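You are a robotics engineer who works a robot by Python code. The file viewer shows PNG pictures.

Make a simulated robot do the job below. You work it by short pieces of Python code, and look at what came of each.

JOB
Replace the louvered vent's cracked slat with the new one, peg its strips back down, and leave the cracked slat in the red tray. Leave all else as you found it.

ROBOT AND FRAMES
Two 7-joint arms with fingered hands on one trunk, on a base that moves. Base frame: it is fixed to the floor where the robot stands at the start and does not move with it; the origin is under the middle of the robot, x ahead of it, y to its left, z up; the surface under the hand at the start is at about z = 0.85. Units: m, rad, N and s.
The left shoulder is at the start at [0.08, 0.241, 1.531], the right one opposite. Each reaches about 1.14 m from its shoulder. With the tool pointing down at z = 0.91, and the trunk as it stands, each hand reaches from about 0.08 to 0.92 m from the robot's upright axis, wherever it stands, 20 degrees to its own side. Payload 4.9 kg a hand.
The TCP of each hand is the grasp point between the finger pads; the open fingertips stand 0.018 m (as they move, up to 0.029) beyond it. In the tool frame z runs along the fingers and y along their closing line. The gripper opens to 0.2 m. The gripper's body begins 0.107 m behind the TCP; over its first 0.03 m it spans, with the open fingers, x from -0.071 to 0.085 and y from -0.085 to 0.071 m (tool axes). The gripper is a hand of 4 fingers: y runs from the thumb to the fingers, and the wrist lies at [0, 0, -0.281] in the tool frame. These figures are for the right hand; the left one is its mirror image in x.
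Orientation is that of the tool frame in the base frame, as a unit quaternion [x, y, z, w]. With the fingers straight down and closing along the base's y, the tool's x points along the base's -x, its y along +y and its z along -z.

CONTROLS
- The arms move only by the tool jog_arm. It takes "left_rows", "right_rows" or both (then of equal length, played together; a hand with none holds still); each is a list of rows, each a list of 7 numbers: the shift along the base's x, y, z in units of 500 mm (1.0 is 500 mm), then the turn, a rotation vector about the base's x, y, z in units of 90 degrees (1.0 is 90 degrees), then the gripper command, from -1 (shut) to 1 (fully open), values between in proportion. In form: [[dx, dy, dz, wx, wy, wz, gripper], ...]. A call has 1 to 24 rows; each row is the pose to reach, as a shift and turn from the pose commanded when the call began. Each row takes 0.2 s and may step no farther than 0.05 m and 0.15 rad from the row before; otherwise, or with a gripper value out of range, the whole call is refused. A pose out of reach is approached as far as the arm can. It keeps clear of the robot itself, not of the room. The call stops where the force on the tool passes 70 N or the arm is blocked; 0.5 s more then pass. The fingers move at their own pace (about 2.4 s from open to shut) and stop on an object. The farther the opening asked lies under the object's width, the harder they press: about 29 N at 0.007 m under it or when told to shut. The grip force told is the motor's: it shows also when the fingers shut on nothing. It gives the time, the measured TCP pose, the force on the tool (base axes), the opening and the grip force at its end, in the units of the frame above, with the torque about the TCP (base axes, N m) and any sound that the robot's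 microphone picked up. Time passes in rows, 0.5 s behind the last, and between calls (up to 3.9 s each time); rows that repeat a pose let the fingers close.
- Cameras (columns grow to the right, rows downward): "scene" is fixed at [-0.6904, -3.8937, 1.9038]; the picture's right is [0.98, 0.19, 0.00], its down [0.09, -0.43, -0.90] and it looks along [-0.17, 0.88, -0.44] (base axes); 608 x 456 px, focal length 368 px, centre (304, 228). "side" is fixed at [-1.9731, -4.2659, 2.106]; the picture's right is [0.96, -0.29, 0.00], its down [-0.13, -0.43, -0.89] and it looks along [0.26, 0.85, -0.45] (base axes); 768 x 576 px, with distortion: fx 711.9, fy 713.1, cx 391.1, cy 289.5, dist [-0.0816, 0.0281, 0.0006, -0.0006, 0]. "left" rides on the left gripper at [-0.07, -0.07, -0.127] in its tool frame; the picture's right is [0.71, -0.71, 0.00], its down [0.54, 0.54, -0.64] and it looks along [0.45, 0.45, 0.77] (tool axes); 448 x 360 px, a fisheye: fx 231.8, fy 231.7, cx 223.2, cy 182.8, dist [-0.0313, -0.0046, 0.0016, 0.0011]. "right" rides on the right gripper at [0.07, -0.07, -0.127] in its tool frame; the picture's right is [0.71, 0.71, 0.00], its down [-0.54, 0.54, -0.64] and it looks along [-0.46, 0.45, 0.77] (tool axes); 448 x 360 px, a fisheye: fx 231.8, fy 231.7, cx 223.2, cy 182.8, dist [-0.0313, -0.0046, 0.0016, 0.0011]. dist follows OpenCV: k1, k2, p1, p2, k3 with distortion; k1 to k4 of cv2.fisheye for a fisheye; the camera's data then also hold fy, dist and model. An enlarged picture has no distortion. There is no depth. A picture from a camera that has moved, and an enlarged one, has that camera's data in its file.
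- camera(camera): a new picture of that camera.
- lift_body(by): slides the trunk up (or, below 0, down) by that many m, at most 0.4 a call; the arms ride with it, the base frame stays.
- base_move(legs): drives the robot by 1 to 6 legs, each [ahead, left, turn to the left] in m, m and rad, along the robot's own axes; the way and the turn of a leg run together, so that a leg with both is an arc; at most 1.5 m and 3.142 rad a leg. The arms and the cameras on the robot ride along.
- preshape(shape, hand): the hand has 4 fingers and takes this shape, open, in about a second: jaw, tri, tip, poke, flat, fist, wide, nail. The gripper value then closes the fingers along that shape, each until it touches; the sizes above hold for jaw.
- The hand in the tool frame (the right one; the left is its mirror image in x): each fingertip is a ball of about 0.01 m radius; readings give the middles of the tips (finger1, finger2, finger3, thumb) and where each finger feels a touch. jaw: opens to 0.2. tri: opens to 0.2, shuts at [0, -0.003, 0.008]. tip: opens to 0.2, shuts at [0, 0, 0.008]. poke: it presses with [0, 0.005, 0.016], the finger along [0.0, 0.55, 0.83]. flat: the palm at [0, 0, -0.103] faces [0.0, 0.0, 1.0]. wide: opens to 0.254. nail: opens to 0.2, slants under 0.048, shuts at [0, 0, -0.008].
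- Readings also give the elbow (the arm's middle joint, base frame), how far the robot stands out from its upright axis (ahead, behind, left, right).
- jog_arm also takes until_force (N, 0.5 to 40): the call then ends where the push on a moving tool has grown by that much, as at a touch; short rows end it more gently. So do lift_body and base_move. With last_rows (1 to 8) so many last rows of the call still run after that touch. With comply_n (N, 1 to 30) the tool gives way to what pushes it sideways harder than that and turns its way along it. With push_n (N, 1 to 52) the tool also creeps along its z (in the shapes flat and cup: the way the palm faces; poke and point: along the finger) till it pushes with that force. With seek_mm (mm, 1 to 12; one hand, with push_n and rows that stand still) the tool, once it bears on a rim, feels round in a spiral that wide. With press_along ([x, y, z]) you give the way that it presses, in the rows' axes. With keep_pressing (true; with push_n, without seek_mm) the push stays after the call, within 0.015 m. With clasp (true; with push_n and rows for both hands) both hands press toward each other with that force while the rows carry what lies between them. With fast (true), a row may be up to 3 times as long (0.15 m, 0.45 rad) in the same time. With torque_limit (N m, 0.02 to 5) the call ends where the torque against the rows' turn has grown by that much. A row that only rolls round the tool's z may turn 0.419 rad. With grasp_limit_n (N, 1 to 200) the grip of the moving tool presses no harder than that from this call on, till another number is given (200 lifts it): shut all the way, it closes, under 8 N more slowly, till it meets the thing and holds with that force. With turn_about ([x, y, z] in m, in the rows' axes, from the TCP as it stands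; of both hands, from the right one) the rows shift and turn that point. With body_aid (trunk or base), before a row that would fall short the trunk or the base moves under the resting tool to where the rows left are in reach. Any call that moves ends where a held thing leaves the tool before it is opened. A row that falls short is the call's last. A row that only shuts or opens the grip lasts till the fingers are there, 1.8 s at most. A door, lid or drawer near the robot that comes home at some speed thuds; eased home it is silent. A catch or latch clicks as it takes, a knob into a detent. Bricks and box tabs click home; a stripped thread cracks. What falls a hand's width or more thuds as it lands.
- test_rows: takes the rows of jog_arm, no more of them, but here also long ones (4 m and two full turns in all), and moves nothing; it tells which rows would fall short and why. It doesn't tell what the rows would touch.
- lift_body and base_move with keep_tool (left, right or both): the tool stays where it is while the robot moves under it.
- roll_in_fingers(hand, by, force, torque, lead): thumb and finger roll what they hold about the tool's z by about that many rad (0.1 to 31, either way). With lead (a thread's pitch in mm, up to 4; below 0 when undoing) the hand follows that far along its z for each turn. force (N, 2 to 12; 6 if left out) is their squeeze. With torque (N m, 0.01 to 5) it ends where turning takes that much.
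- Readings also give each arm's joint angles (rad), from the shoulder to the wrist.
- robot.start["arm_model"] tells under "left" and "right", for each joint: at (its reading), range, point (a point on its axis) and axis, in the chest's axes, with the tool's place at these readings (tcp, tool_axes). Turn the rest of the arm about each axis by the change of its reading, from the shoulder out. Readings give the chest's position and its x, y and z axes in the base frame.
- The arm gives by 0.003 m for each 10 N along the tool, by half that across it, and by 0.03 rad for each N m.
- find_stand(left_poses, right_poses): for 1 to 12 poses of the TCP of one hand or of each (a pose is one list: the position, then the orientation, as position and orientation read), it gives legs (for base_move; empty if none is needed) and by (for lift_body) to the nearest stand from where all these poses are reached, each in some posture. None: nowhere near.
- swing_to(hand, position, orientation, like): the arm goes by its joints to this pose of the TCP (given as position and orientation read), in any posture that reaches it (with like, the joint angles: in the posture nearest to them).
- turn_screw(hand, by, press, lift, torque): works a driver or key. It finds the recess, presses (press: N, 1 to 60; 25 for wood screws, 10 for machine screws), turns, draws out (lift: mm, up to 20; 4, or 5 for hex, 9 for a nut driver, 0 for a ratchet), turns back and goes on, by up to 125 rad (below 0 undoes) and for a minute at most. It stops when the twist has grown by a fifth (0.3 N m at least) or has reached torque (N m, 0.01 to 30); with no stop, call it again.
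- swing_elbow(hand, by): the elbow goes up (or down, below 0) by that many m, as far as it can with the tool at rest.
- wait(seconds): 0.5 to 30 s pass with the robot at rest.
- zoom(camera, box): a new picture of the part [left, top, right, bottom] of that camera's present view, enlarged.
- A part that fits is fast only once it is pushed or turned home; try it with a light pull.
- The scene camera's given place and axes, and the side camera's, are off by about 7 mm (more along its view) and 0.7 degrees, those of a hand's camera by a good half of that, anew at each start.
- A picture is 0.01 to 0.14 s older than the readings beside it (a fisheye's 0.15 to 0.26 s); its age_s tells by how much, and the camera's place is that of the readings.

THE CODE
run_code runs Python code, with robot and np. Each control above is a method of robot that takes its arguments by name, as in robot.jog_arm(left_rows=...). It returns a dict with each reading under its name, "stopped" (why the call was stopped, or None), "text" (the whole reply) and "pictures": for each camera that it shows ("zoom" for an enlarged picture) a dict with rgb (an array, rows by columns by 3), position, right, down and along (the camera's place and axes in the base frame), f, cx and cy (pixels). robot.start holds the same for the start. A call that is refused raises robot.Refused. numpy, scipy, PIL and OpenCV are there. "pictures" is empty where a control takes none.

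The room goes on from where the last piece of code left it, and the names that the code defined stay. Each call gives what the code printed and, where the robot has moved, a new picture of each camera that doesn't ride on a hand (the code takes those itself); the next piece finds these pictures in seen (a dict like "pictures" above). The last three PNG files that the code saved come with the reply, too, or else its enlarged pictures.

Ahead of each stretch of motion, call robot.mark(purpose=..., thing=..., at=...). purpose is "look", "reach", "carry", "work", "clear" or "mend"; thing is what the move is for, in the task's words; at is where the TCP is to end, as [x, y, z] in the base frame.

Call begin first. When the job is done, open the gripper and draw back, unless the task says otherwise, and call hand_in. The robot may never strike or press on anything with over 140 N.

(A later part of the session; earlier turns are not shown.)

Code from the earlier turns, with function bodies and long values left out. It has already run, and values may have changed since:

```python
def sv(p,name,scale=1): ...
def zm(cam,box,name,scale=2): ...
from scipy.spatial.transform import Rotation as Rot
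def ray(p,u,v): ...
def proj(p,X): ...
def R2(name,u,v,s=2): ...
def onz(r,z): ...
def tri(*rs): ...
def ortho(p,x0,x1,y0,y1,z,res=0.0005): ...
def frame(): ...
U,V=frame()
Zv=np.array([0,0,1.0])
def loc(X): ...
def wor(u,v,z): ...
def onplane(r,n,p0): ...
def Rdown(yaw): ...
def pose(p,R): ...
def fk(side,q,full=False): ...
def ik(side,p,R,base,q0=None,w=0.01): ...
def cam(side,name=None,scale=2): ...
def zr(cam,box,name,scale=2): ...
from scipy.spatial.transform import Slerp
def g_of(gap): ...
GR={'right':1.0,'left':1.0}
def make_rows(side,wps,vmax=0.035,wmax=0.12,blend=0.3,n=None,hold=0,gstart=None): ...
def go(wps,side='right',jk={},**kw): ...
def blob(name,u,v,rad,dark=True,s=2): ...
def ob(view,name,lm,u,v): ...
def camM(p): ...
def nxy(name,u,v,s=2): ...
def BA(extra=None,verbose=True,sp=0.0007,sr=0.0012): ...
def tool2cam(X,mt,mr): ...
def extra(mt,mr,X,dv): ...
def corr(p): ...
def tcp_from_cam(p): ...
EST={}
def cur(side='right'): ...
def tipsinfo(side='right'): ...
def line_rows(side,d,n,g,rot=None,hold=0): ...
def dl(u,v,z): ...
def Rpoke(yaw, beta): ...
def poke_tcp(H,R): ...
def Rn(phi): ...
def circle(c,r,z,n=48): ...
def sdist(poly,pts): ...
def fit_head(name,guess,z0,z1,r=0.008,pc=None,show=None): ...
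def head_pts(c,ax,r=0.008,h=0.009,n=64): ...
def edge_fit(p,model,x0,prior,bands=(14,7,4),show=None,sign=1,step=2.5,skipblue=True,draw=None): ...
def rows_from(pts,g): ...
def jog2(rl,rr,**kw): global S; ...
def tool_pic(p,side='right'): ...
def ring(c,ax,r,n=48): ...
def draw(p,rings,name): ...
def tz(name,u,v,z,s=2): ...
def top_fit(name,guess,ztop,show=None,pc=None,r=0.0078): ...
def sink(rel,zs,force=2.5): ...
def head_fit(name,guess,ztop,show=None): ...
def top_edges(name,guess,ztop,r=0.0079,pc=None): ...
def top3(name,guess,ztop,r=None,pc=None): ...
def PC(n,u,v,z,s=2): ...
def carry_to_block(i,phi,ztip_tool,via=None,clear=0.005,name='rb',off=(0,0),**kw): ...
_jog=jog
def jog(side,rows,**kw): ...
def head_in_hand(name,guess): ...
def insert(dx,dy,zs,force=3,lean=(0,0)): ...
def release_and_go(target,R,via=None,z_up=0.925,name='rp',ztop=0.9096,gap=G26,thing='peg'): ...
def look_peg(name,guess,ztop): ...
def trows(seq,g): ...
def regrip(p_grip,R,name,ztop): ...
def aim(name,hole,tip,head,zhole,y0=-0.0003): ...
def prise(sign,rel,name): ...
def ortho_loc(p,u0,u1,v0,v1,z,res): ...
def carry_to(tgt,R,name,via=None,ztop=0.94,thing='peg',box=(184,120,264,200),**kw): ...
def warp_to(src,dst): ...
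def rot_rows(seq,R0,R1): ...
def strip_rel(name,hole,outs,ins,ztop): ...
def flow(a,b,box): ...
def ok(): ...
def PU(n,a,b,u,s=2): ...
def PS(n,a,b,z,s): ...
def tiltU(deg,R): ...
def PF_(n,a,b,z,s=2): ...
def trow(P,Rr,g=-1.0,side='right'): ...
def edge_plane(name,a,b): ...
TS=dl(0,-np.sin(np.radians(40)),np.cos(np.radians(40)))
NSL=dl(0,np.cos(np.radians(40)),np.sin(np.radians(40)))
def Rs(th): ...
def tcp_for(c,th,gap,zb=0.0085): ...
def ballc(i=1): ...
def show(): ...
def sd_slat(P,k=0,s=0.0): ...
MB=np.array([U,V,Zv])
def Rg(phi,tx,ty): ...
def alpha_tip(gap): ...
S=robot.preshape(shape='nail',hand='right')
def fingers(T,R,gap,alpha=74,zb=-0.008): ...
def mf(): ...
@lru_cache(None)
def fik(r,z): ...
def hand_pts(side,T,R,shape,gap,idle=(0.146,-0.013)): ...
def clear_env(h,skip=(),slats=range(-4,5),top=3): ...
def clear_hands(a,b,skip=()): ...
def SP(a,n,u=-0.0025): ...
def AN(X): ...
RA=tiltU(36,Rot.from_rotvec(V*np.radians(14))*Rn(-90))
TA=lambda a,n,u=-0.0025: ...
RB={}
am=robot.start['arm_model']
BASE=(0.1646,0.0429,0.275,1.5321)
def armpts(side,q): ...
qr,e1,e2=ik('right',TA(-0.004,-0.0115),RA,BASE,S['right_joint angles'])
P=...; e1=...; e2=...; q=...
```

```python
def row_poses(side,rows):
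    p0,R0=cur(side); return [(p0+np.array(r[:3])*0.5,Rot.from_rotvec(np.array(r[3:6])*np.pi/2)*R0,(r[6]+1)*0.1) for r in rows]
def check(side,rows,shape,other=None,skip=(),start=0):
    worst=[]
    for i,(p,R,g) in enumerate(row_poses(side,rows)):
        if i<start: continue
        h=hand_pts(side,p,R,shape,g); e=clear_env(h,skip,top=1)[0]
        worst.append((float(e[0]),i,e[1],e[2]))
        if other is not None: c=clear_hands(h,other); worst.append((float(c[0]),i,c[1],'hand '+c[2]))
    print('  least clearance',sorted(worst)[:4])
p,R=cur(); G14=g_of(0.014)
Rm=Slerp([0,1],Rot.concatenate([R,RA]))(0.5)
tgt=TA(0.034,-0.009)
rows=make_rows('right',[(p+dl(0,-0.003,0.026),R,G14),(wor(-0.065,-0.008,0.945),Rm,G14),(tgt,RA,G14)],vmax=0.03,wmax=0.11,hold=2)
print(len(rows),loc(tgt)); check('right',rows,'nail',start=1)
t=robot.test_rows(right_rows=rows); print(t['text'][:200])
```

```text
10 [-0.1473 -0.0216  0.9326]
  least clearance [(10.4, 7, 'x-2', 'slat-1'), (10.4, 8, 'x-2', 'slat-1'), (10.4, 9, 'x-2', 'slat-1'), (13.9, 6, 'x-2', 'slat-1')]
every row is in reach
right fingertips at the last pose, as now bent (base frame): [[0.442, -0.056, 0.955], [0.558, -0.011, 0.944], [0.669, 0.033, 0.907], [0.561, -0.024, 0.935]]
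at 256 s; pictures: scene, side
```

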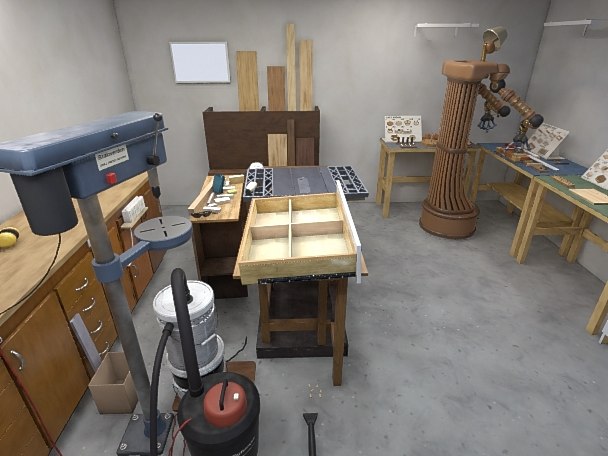

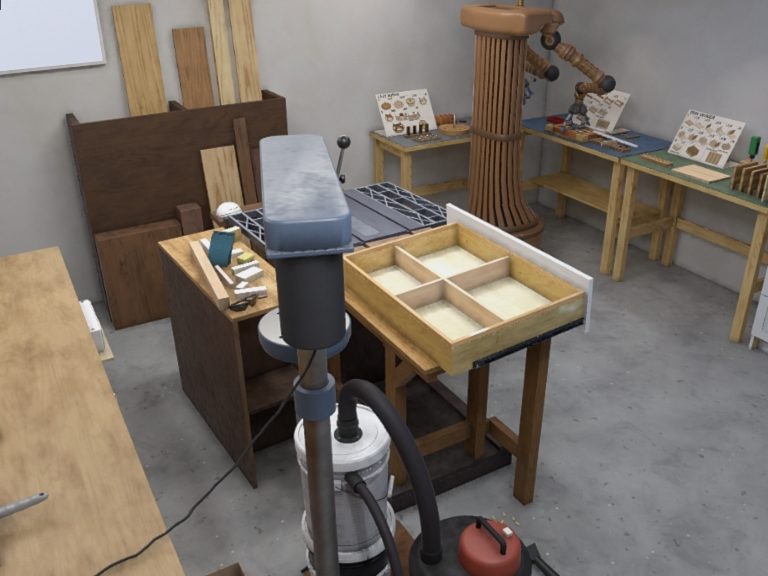

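```python
robot.mark(purpose='mend',thing='cracked slat',at=[float(x) for x in tgt])
rows=make_rows('right',[(p+dl(0.002,-0.003,0.036),R,G14),(wor(-0.065,-0.008,0.950),Rm,G14),(tgt,RA,G14)],vmax=0.024,wmax=0.10,hold=2)
jog('right',rows,grasp_limit_n=12); tipsinfo()
def tipw(side,i):
    R=Rot.from_quat(S[side+'_orientation']); return np.array(S[side+'_position'])+R.apply(S[side+'_fingertips'][i])
print('A',AN(tipw('right',2)).round(1),'elbow',loc(S['right_elbow']))
cam('right','a1'); r=zm('side',[560,108,612,147],'a2',1.5)
```

```text
t 258.2 | stop None | cmd [-0.1473 -0.0216  0.9326] read [-0.1463 -0.0213  0.9322] avg [-0.1469 -0.0211  0.9331] zax [-0.235  0.572] yaw -0.32 F [-1.2 -0.2  0.3] gap 0.0144 gf 0.0
  tips [[0.146, -0.0002, -0.0133], [0.0003, 0.0167, -0.0078], [-0.1466, 0.0008, -0.0136], [-0.0004, -0.0161, -0.0081]] {'left_mean force': [0.33, -0.03, -0.2], 'right_mean force': [-0.05, -0.02, -0.51]}
A [ 2.  35.  -8.8] elbow [-0.339  -0.4817  1.279 ]
at 258 s; pictures: scene, side, a1.png, a2.png
```

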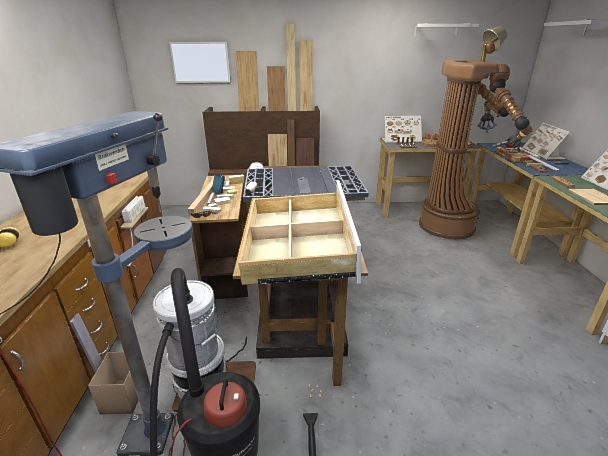

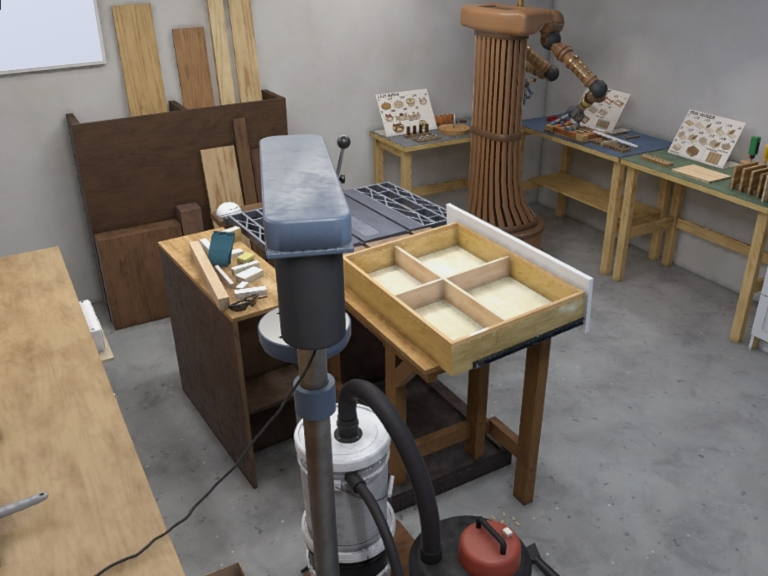

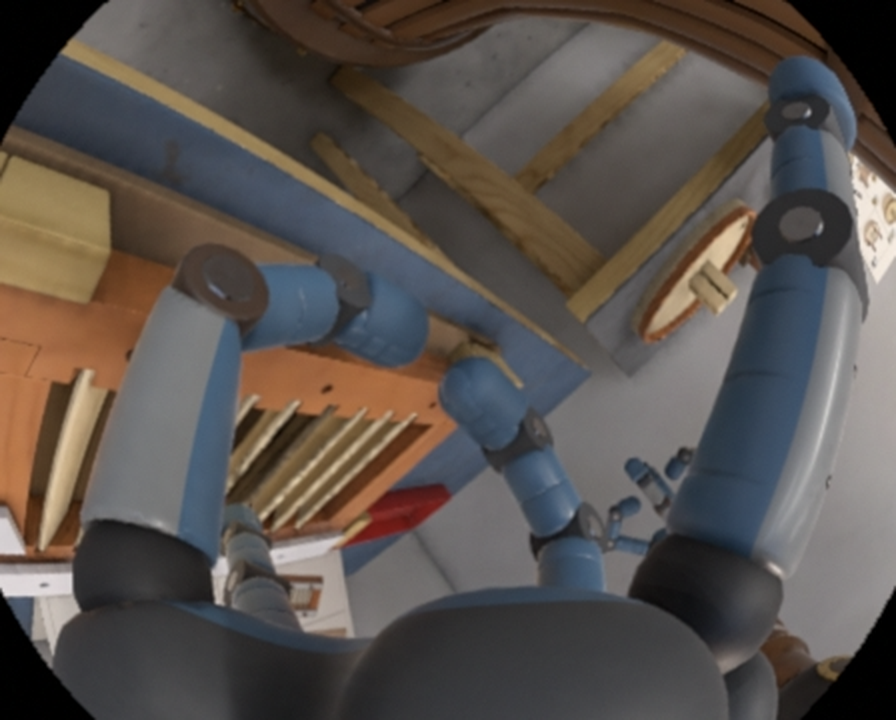

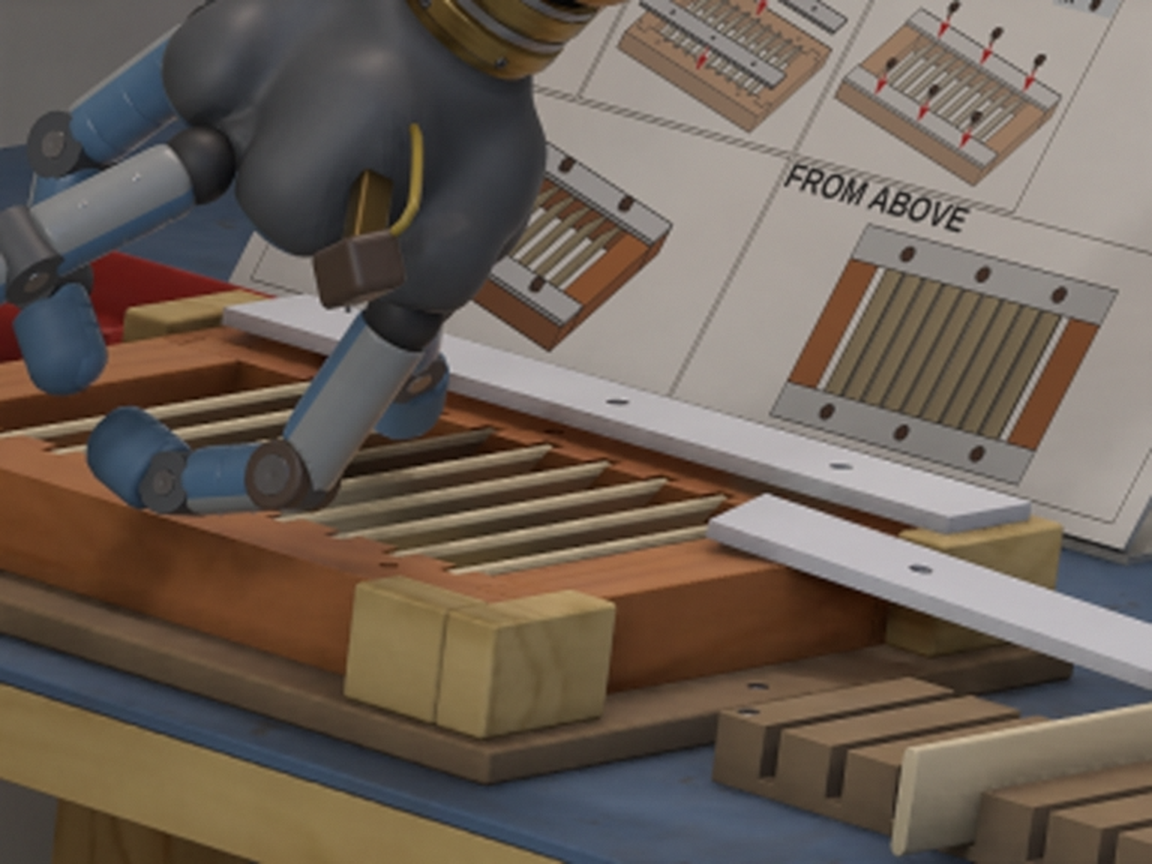

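```python
Rb,BT,Tb=RB[0]
TB=lambda a,n,u=-0.0025:SP(a,n,u)-Rb.apply(BT)
hv=wor(-0.0025,0.235,0.99)
q,e1,e2=ik('left',hv,Rb,BASE,[0.55,0.95,-1.78,1.84,0.88,-1.75,1.3]); print(q.round(2),e1,e2,armpts('left',q)[3])
robot.mark(purpose='reach',thing='cracked slat',at=[float(x) for x in TB(-0.002,0.0115)])
try:
    S=robot.swing_to(hand='left',position=[float(x) for x in hv],orientation=[float(x) for x in Rb.as_quat()],like=[float(x) for x in q])
    print(S['t'],S['stopped'],loc(S['left_position']),S['left_joint angles'],loc(S['left_elbow']),'right',loc(S['right_position']))
    if ok():
        EST['left']=(hv,Rb)
        S=robot.preshape(shape='nail',hand='left'); GR['left']=1.0; tipsinfo('left')
except robot.Refused as e: print('refused',e)
cam('left','a1'); r=zm('side',[530,85,620,153],'a2',1)
```

```text
[ 0.64  0.98 -1.8   1.95  0.9  -1.8   1.31] 5.976161028920701e-07 1.109095450904392e-05 [-0.1378  0.5686  1.2779]
271.4 None [-0.0009  0.237   0.9899] [0.668, 0.951, -1.787, 1.972, 0.859, -1.833, 1.293] [-0.1486  0.5695  1.2649] right [-0.1459 -0.0217  0.9323]
  tips [[-0.1388, -0.0001, -0.0088], [-0.0008, 0.103, 0.0091], [0.14, 0.0, -0.0081], [0.0012, -0.109, 0.0088]] {}
at 272 s; pictures: scene, side, a1.png, a2.png
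```

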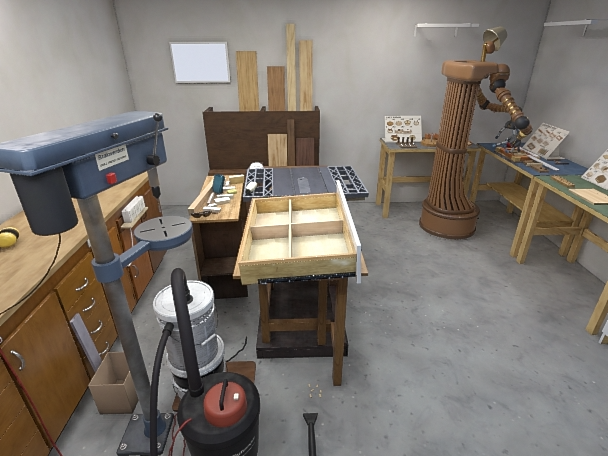

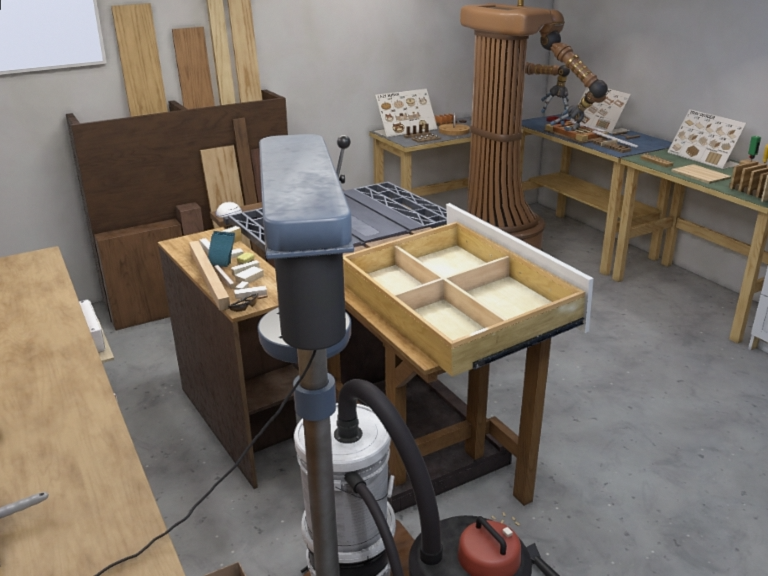

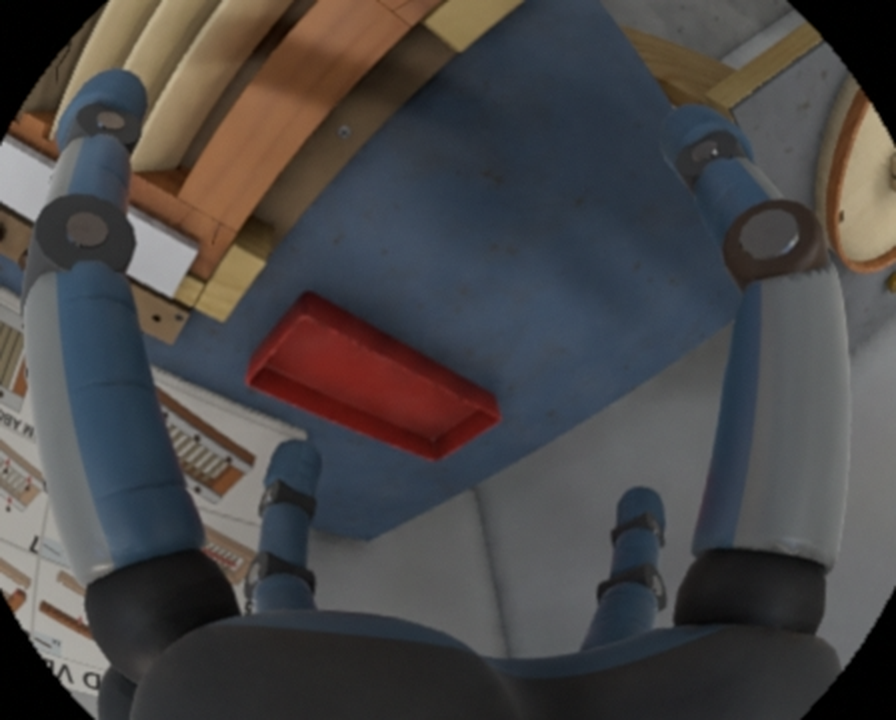

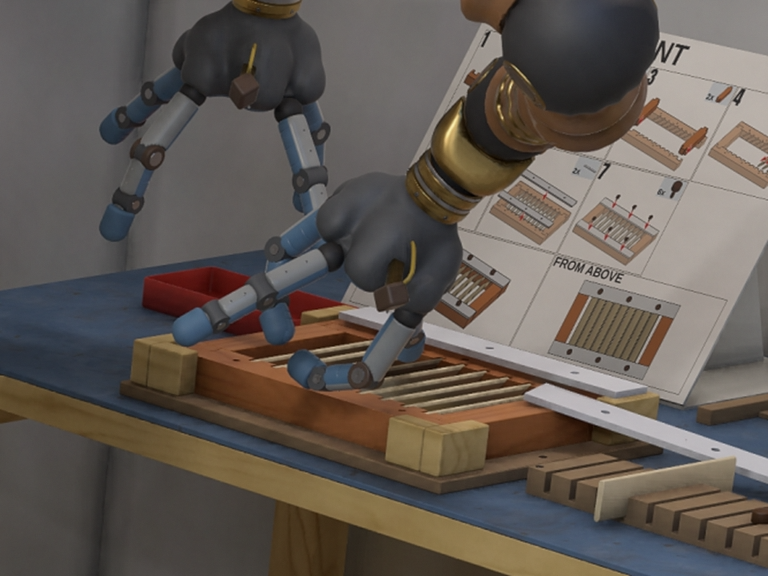

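```python
def state():
    global FA,FBf
    out=[]
    for side,i in (('right',2),('left',0)):
        R=Rot.from_quat(S[side+'_orientation']); p=np.array(S[side+'_position']); c=tipw(side,i)
        F=np.array(S.get(side+'_mean force',S[side+'_ft_force'])); tt=(S.get(side+'_touch') or [None]*4)
        pc,Rc=cur(side); cc=pc+Rc.apply([-0.1463,0,-0.0133])
        print('  ',side,'tip u,a,n',AN(c).round(1),'cmd',AN(cc).round(1),'tool',S[side+'_fingertips'][i],'F u,t,n',np.array([F@U,F@TS,F@NSL]).round(1),'touch',[None if t is None else AN(p+R.apply(t)).round(1).tolist() for t in tt])
    for k in S:
        if 'sound' in k: print(k,S[k])
rl=make_rows('left',[(TB(0.012,0.034)+Zv*0.012,Rb,G14),(TB(0.002,0.019),Rb,G14)],n=12,hold=2)
rr=make_rows('right',[(TA(0.011,-0.0095),RA,G14)],n=12,hold=2)
ha=hand_pts('right',TA(0.011,-0.0095),RA,'nail',0.014); check('left',rl,'nail',ha)
jog2(rl,rr); state()
r=zm('side',[560,108,612,147],'a2',1.5); r=zm('right',[90,200,190,300],'a1'); r=zm('left',[0,0,140,140],'a3')
```

```text
least clearance [(8.8, 11, 'x-2', 'slat1'), (8.8, 12, 'x-2', 'slat1'), (8.8, 13, 'x-2', 'slat1'), (9.9, 11, 'x-2', 'hand x-2')]
left t 275.8 None cmd [-0.0025  0.1793  0.9254] read [-0.0013  0.1794  0.9259] F [-0.6, -0.2, -0.4] gap 0.0164
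right t 275.8 None cmd [-0.1473 -0.0072  0.9147] read [-0.1471 -0.0076  0.9149] F [-0.4, 0.2, 0.1] gap 0.0144
   right tip u,a,n [ 1.  12.3 -9.4] cmd [ 0.4 11.2 -9.5] tool [-0.1466, 0.0008, -0.0136] F u,t,n [-0.1  0.2 -0. ] touch [None, None, None, None]
   left tip u,a,n [ 1.8  1.8 20.1] cmd [-0.   2.4 18.9] tool [-0.1451, 0.0006, -0.0131] F u,t,n [-0.2 -0.2  0.1] touch [None, None, None, None]
at 276 s; pictures: scene, side, a2.png, a1.png, a3.png
```

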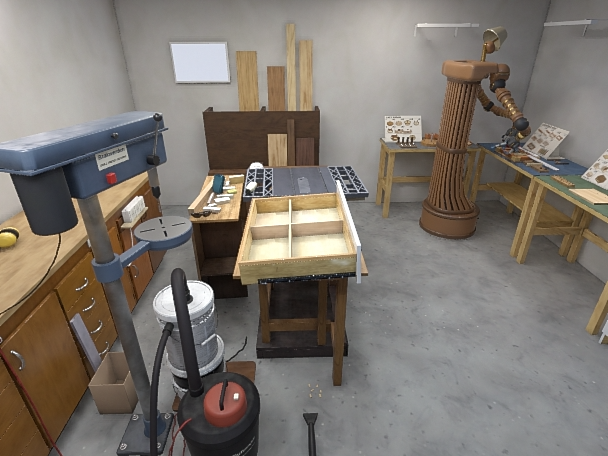

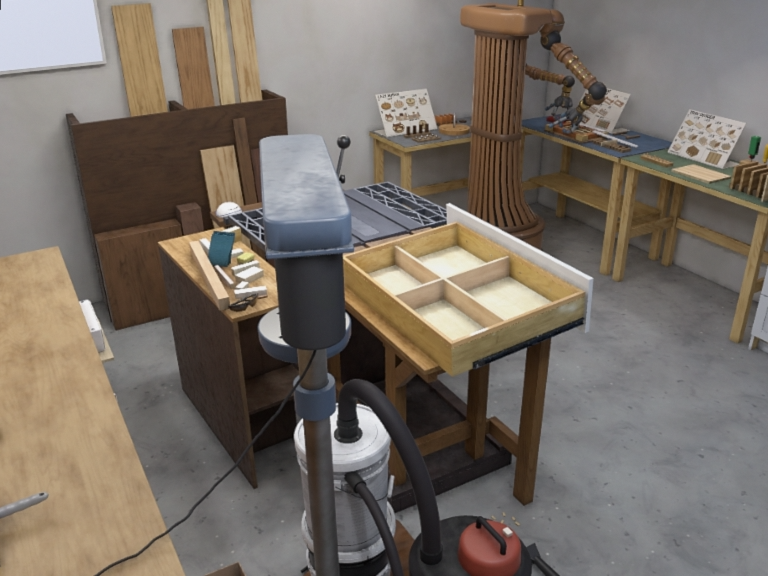

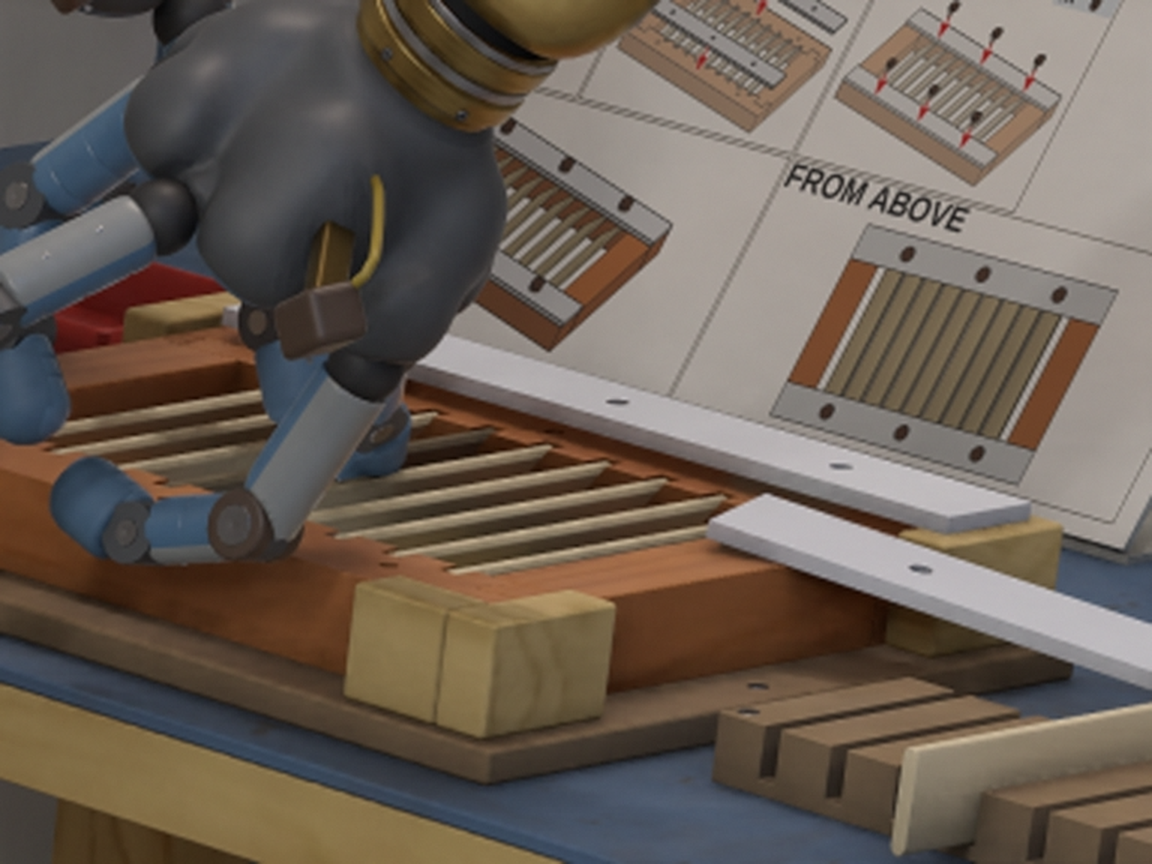

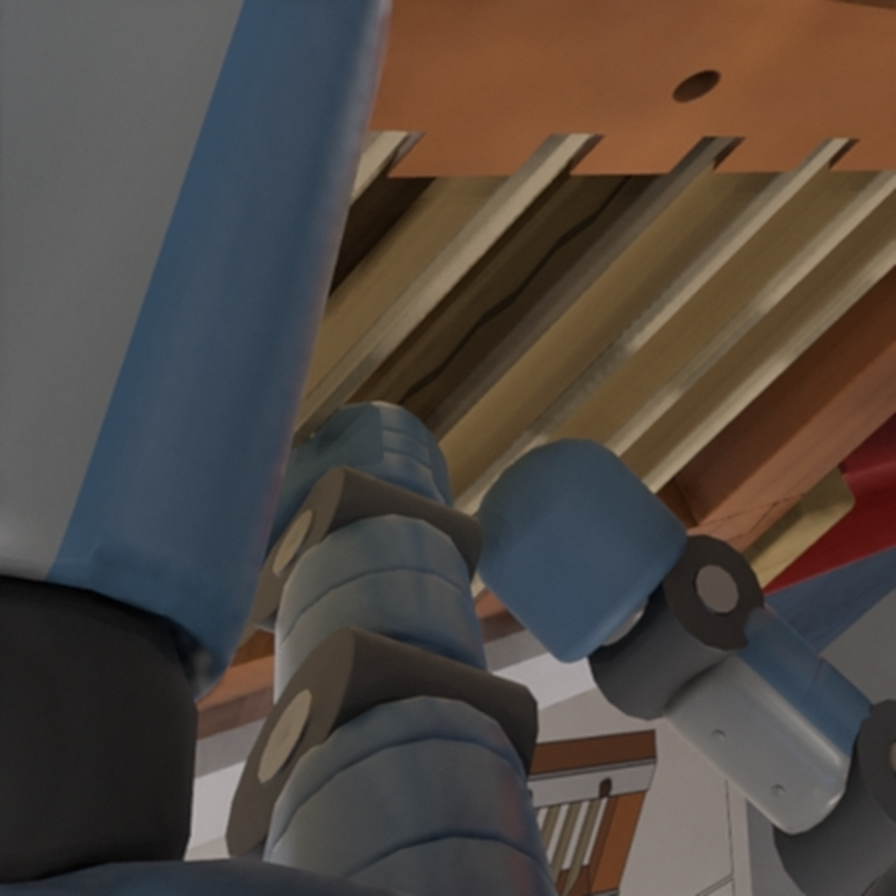

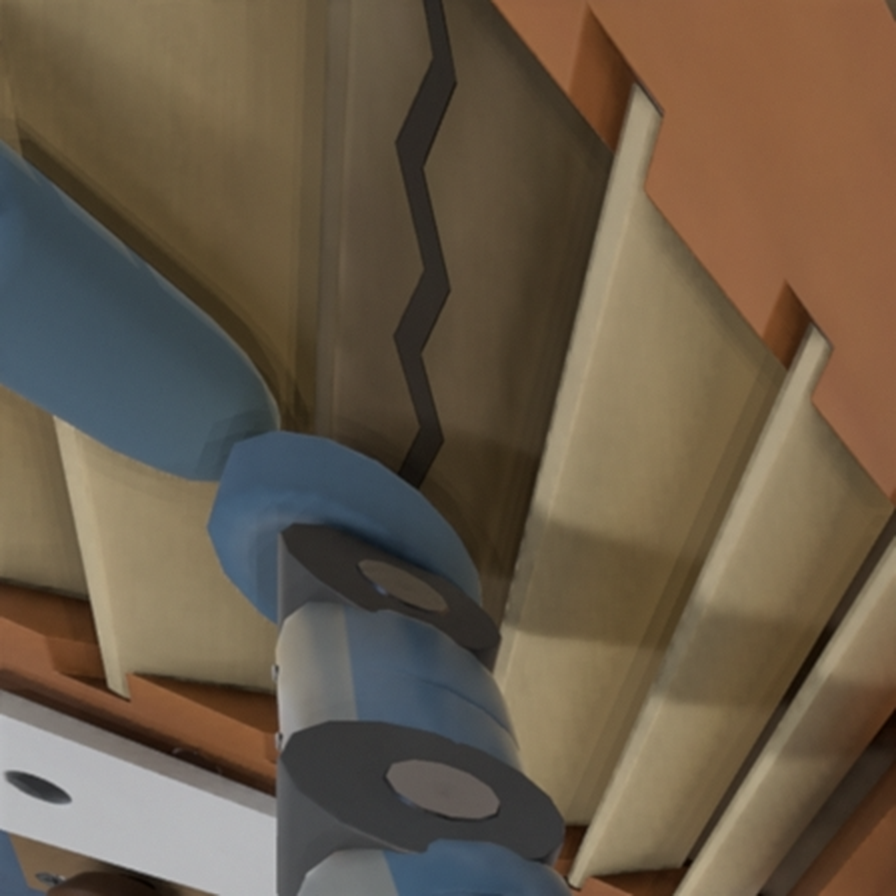

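```python
robot.mark(purpose='reach',thing='cracked slat',at=[float(x) for x in TA(-0.005,-0.0124)])
p,R=cur()
seq=[(0.007,-0.0108),(0.004,-0.012),(0.001,-0.0124),(-0.002,-0.0124),(-0.0055,-0.0124),(-0.0055,-0.0124),(-0.0055,-0.0124)]
_jog('right',rows_from([TA(a,n)-p for a,n in seq],G14),until_force=10); state()
r=zm('right',[90,200,190,300],'a1'); r=zm('left',[0,0,140,140],'a3')
```

```text
t 277.6 | stop None | cmd [-0.1473  0.0012  0.9002] read [-0.1465 -0.0009  0.9003] avg [-0.1461 -0.0005  0.9007] zax [-0.223  0.572] yaw 0.38 F [-0.9 -1.2  2.4] gap 0.0144 gf 0.0
   right tip u,a,n [  3.7   0.4 -12.9] cmd [  0.4  -5.3 -12.4] tool [-0.1481, -0.0001, -0.0153] F u,t,n [-1.1  4.1  1.2] touch [None, None, [2.5, 0.8, -13.4], None]
   left tip u,a,n [ 1.6  1.3 19.9] cmd [-0.   2.4 18.9] tool [-0.1451, 0.0006, -0.0131] F u,t,n [ 0.   0.3 -0.4] touch [None, None, None, None]
at 278 s; pictures: scene, side, a1.png, a3.png
```

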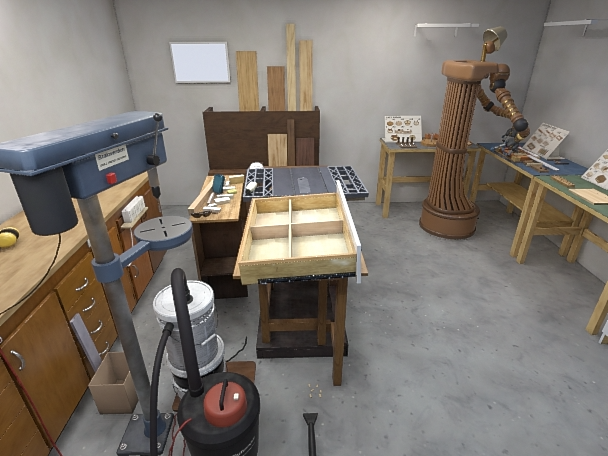

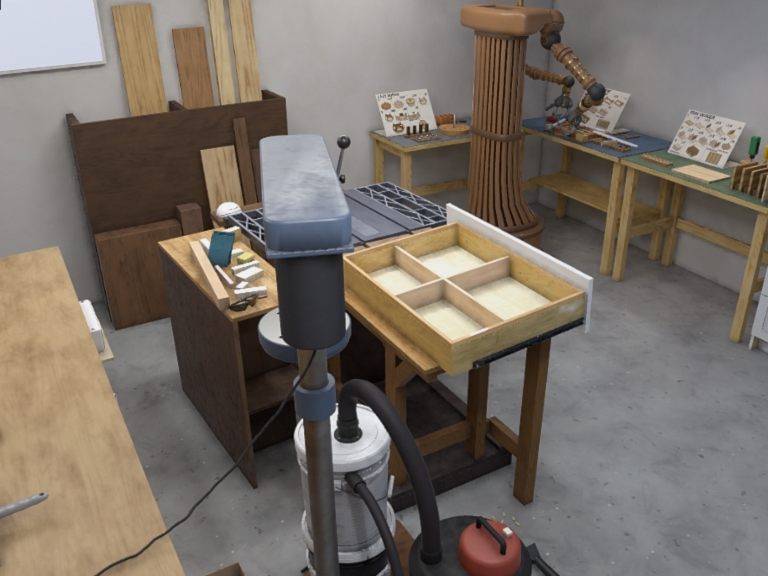

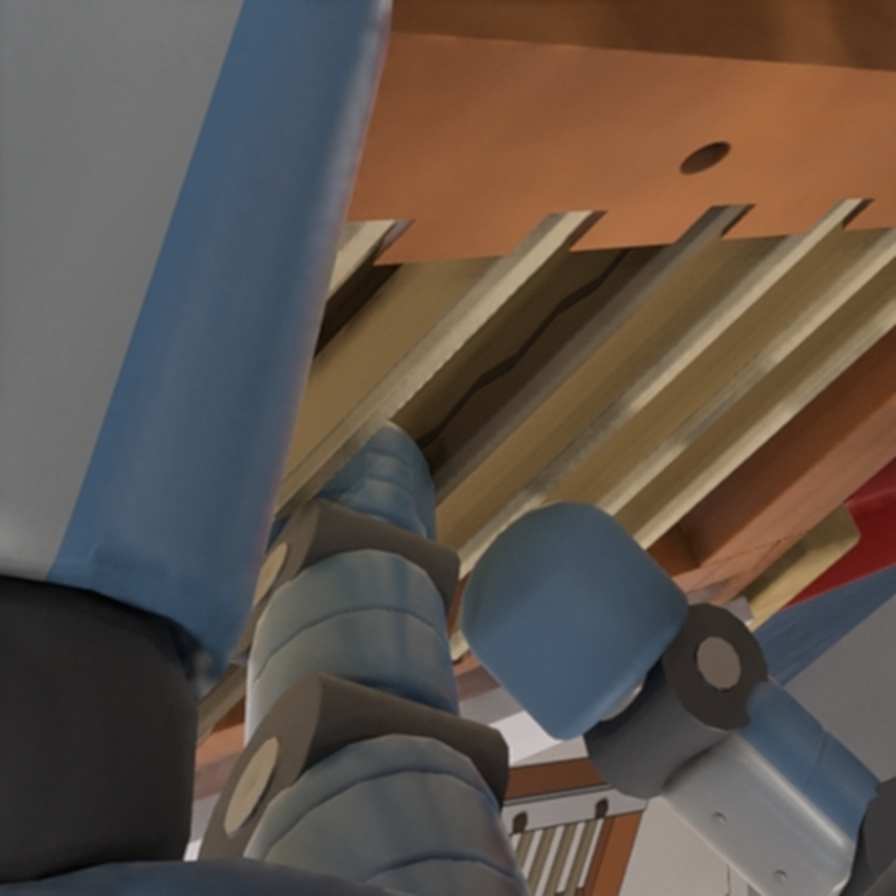

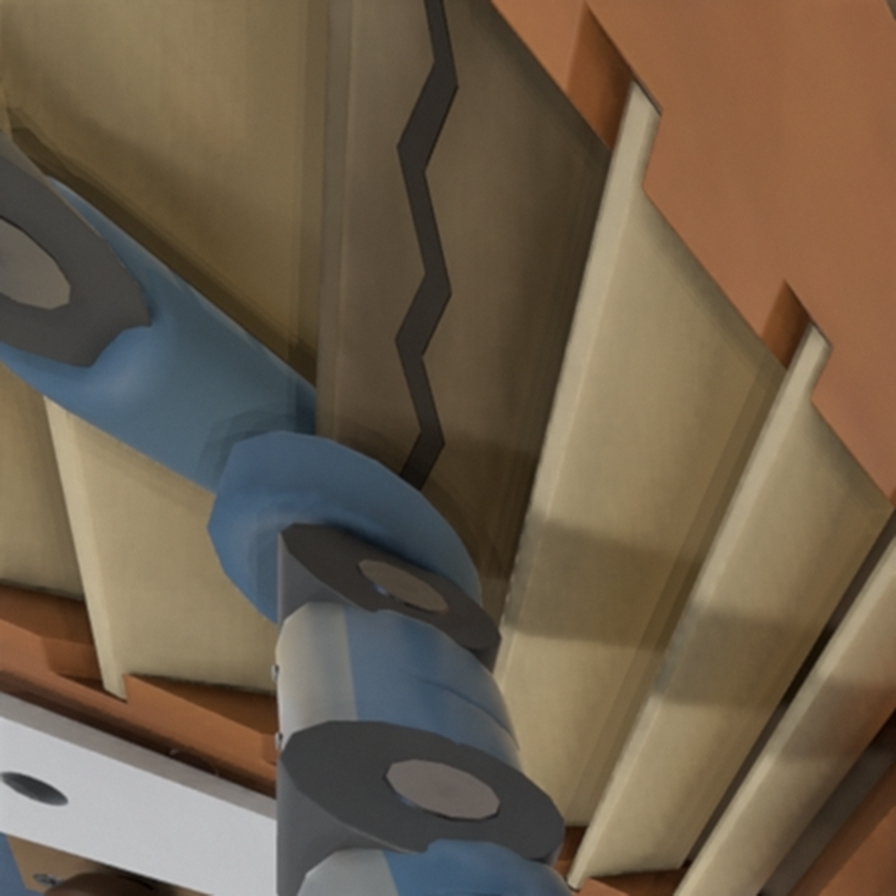

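```python
def both(seqA,seqB,hold=2,**kw):
    """absolute commanded tip places (a,n[,u]) in mm for the right and left working fingers"""
    pr,pl=cur('right')[0],cur('left')[0]
    rr=rows_from([TA(*(np.array(s)*1e-3))-pr for s in seqA],G14); rl=rows_from([TB(*(np.array(s)*1e-3))-pl for s in seqB],G14)
    n=max(len(rr),len(rl))+hold
    jog2(rl+[rl[-1]]*(n-len(rl)),rr+[rr[-1]]*(n-len(rr)),**kw); state()
both([(-8,-12.2,-3.5),(-11,-12,-4.5),(-13,-12,-5.5),(-13,-12,-5.5),(-11,-12,-5)],[(1,17),(-0.5,15),(-1.5,13),(-2,11.5),(-2,10.5)])
r=zm('right',[90,200,190,300],'a1'); r=zm('left',[0,0,140,140],'a3')
```

```text
left t 279.3 None cmd [-0.0025  0.1753  0.9169] read [-0.0019  0.1759  0.9175] F [-1.0, -0.5, -1.1] gap 0.0139
right t 279.3 None cmd [-0.1498  0.005   0.8962] read [-0.1473  0.0036  0.8963] F [4.2, -0.3, 3.6] gap 0.0144
   right tip u,a,n [  1.5  -5.1 -13.5] cmd [ -2.1 -10.8 -12. ] tool [-0.1467, -0.0008, -0.0141] F u,t,n [3.  4.5 0.2] touch [None, None, [1.6, -3.2, -12.1], None]
   left tip u,a,n [ 1.2 -2.4 12.1] cmd [-0.  -1.6 10.4] tool [-0.1451, 0.0006, -0.0131] F u,t,n [0.2 0.1 0. ] touch [None, None, None, None]
at 279 s; pictures: scene, side, a1.png, a3.png
```

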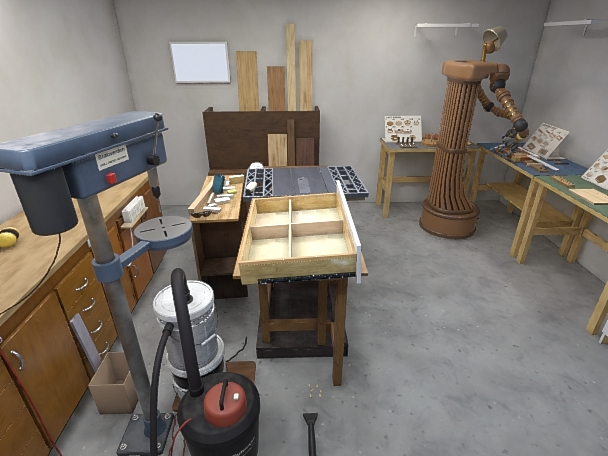

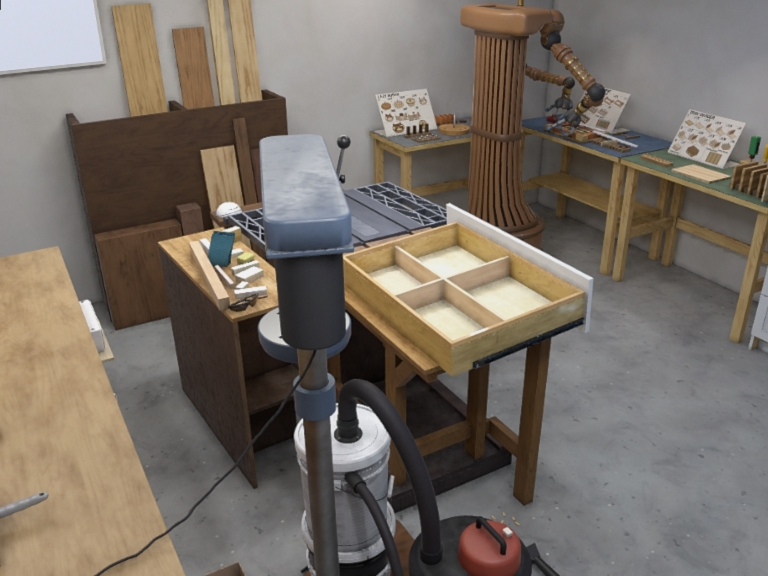

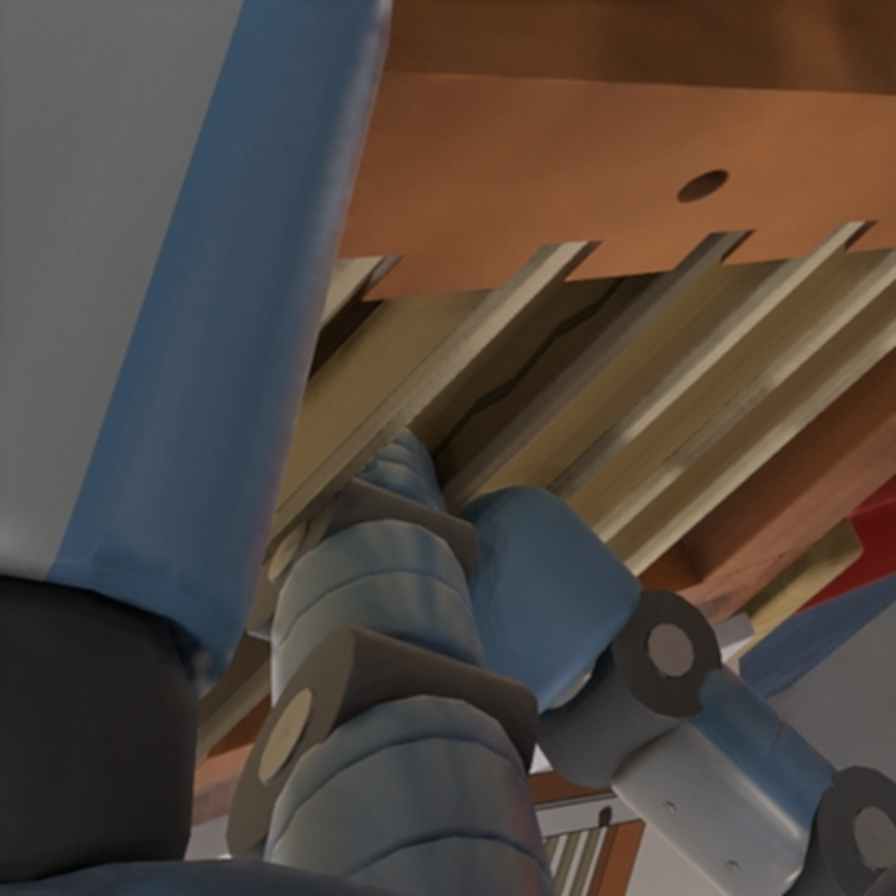

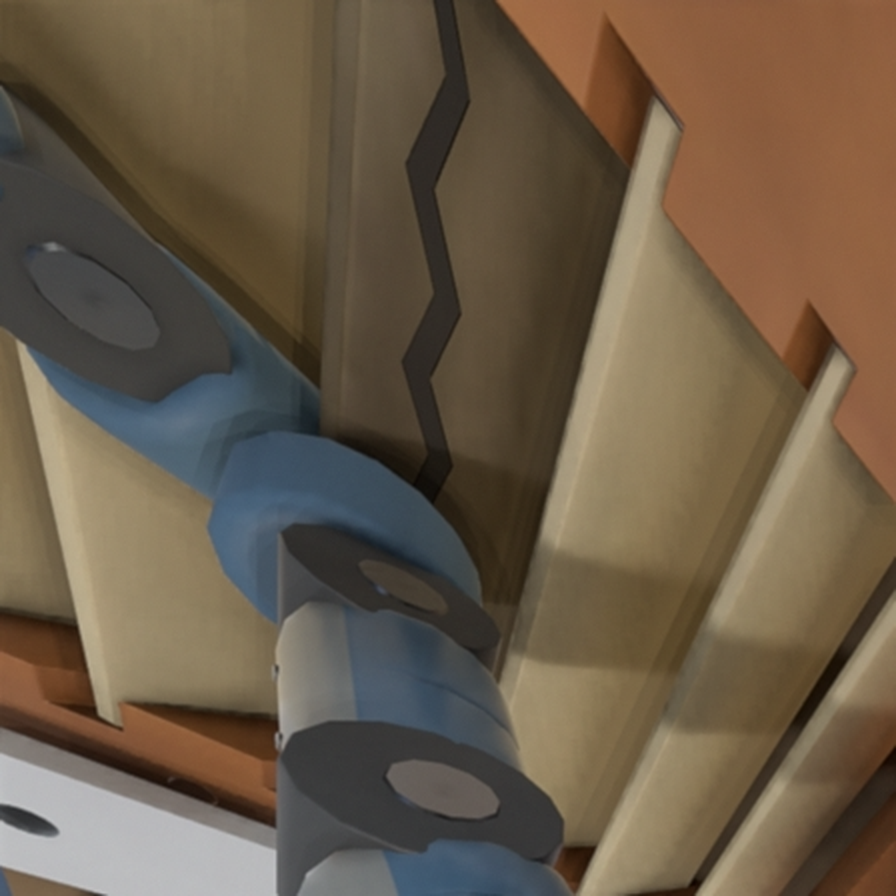

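```python
robot.mark(purpose='work',thing='cracked slat',at=[float(x) for x in TA(0.04,-0.010)])
both([(-9,-10.5,-4),(-7.5,-8.5,-3),(-6.5,-6.5,-2.5)],[(-1.5,8.5),(-1,6.5),(-0.5,4.5)],hold=3)
r=zm('left',[0,0,140,140],'a3')
```

```text
left t 281.0 None cmd [-0.0025  0.1698  0.9141] read [-0.0017  0.1713  0.916 ] F [-1.1, 6.2, 2.9] gap 0.0139
right t 281.0 None cmd [-0.1473  0.0064  0.9032] read [-0.1463  0.0036  0.9007] F [3.2, -2.6, -2.1] gap 0.0144
   right tip u,a,n [ -0.1  -6.2 -12.8] cmd [ 0.4 -6.3 -6.5] tool [-0.145, -0.0001, -0.012] F u,t,n [ 4.   0.9 -3.8] touch [None, None, [-1.7, -3.9, -11.5], None]
   left tip u,a,n [ 0.8 -3.8  9.3] cmd [-0.  -0.1  4.4] tool [-0.1422, -0.0001, -0.0094] F u,t,n [ 0.3 -0.3  7.4] touch [[0.7, -3.9, 0.4], None, None, None]
at 281 s; pictures: scene, side, a3.png
```

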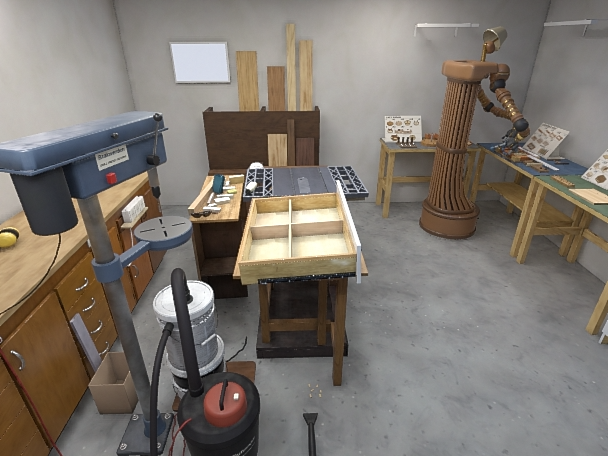

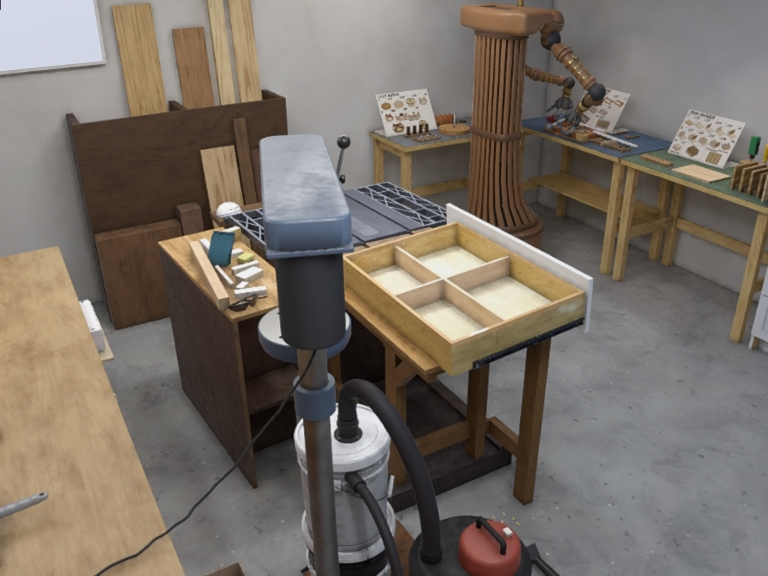

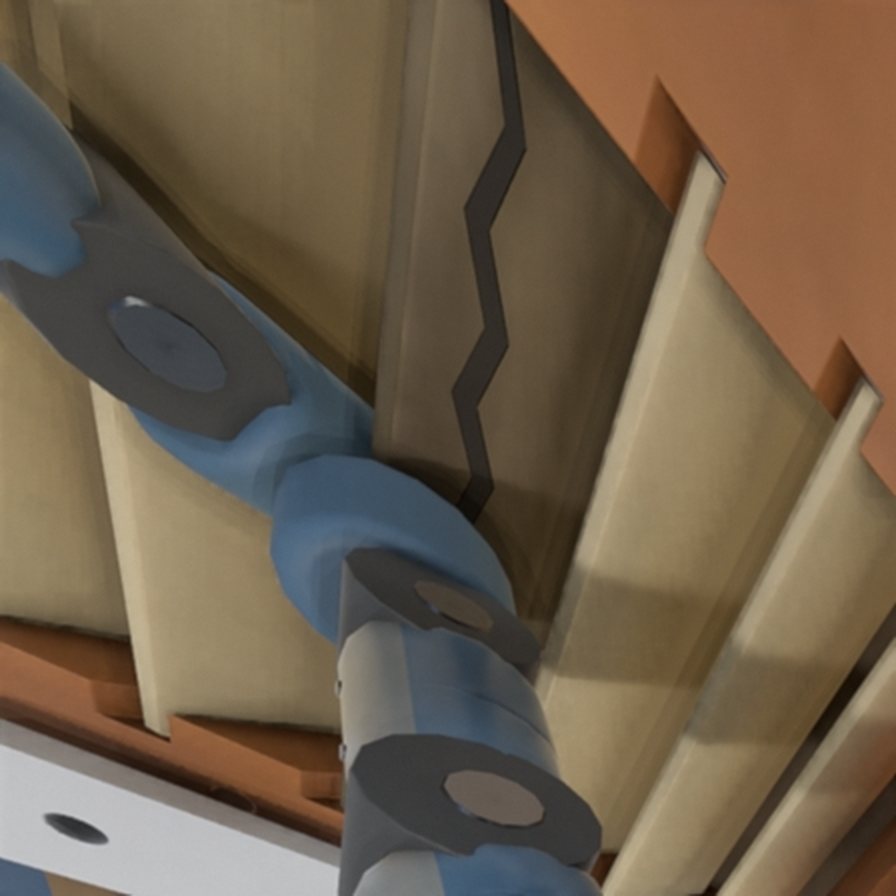

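```python
both([(-4.5,-4.5,-1),(-2,-3,0),(1,-3,0),(4,-3,0),(7,-3,0),(9,-3,0)],[(-0.5,4.3),(-0.3,4.1),(2,4.1),(4.5,4.1),(7.5,4.1),(9.5,4.1)],hold=3)
r=zm('left',[0,0,140,140],'a3'); r=zm('side',[566,114,598,138],'a2',1.5); r=zm('right',[90,200,190,300],'a1')
```

```text
left t 283.3 None cmd [-0.0025  0.163   0.9216] read [-0.0019  0.1639  0.9242] F [-1.6, 7.1, 4.0] gap 0.0139
right t 283.3 None cmd [-0.1448 -0.0009  0.9173] read [-0.1452 -0.0036  0.916 ] F [0.3, -6.1, -4.4] gap 0.0144
   right tip u,a,n [  1.5  11.2 -10.8] cmd [ 2.9  9.2 -3. ] tool [-0.1453, 0.0001, -0.014] F u,t,n [-0.9  0.5 -7.8] touch [None, None, [-2.5, 18.0, -4.6], None]
   left tip u,a,n [ 3.  14.9  7.9] cmd [-0.   9.9  4. ] tool [-0.1468, 0.0018, -0.0148] F u,t,n [ 0.6 -0.5  8.7] touch [[-2.8, 18.4, -3.4], None, None, None]
at 283 s; pictures: scene, side, a3.png, a2.png, a1.png
```

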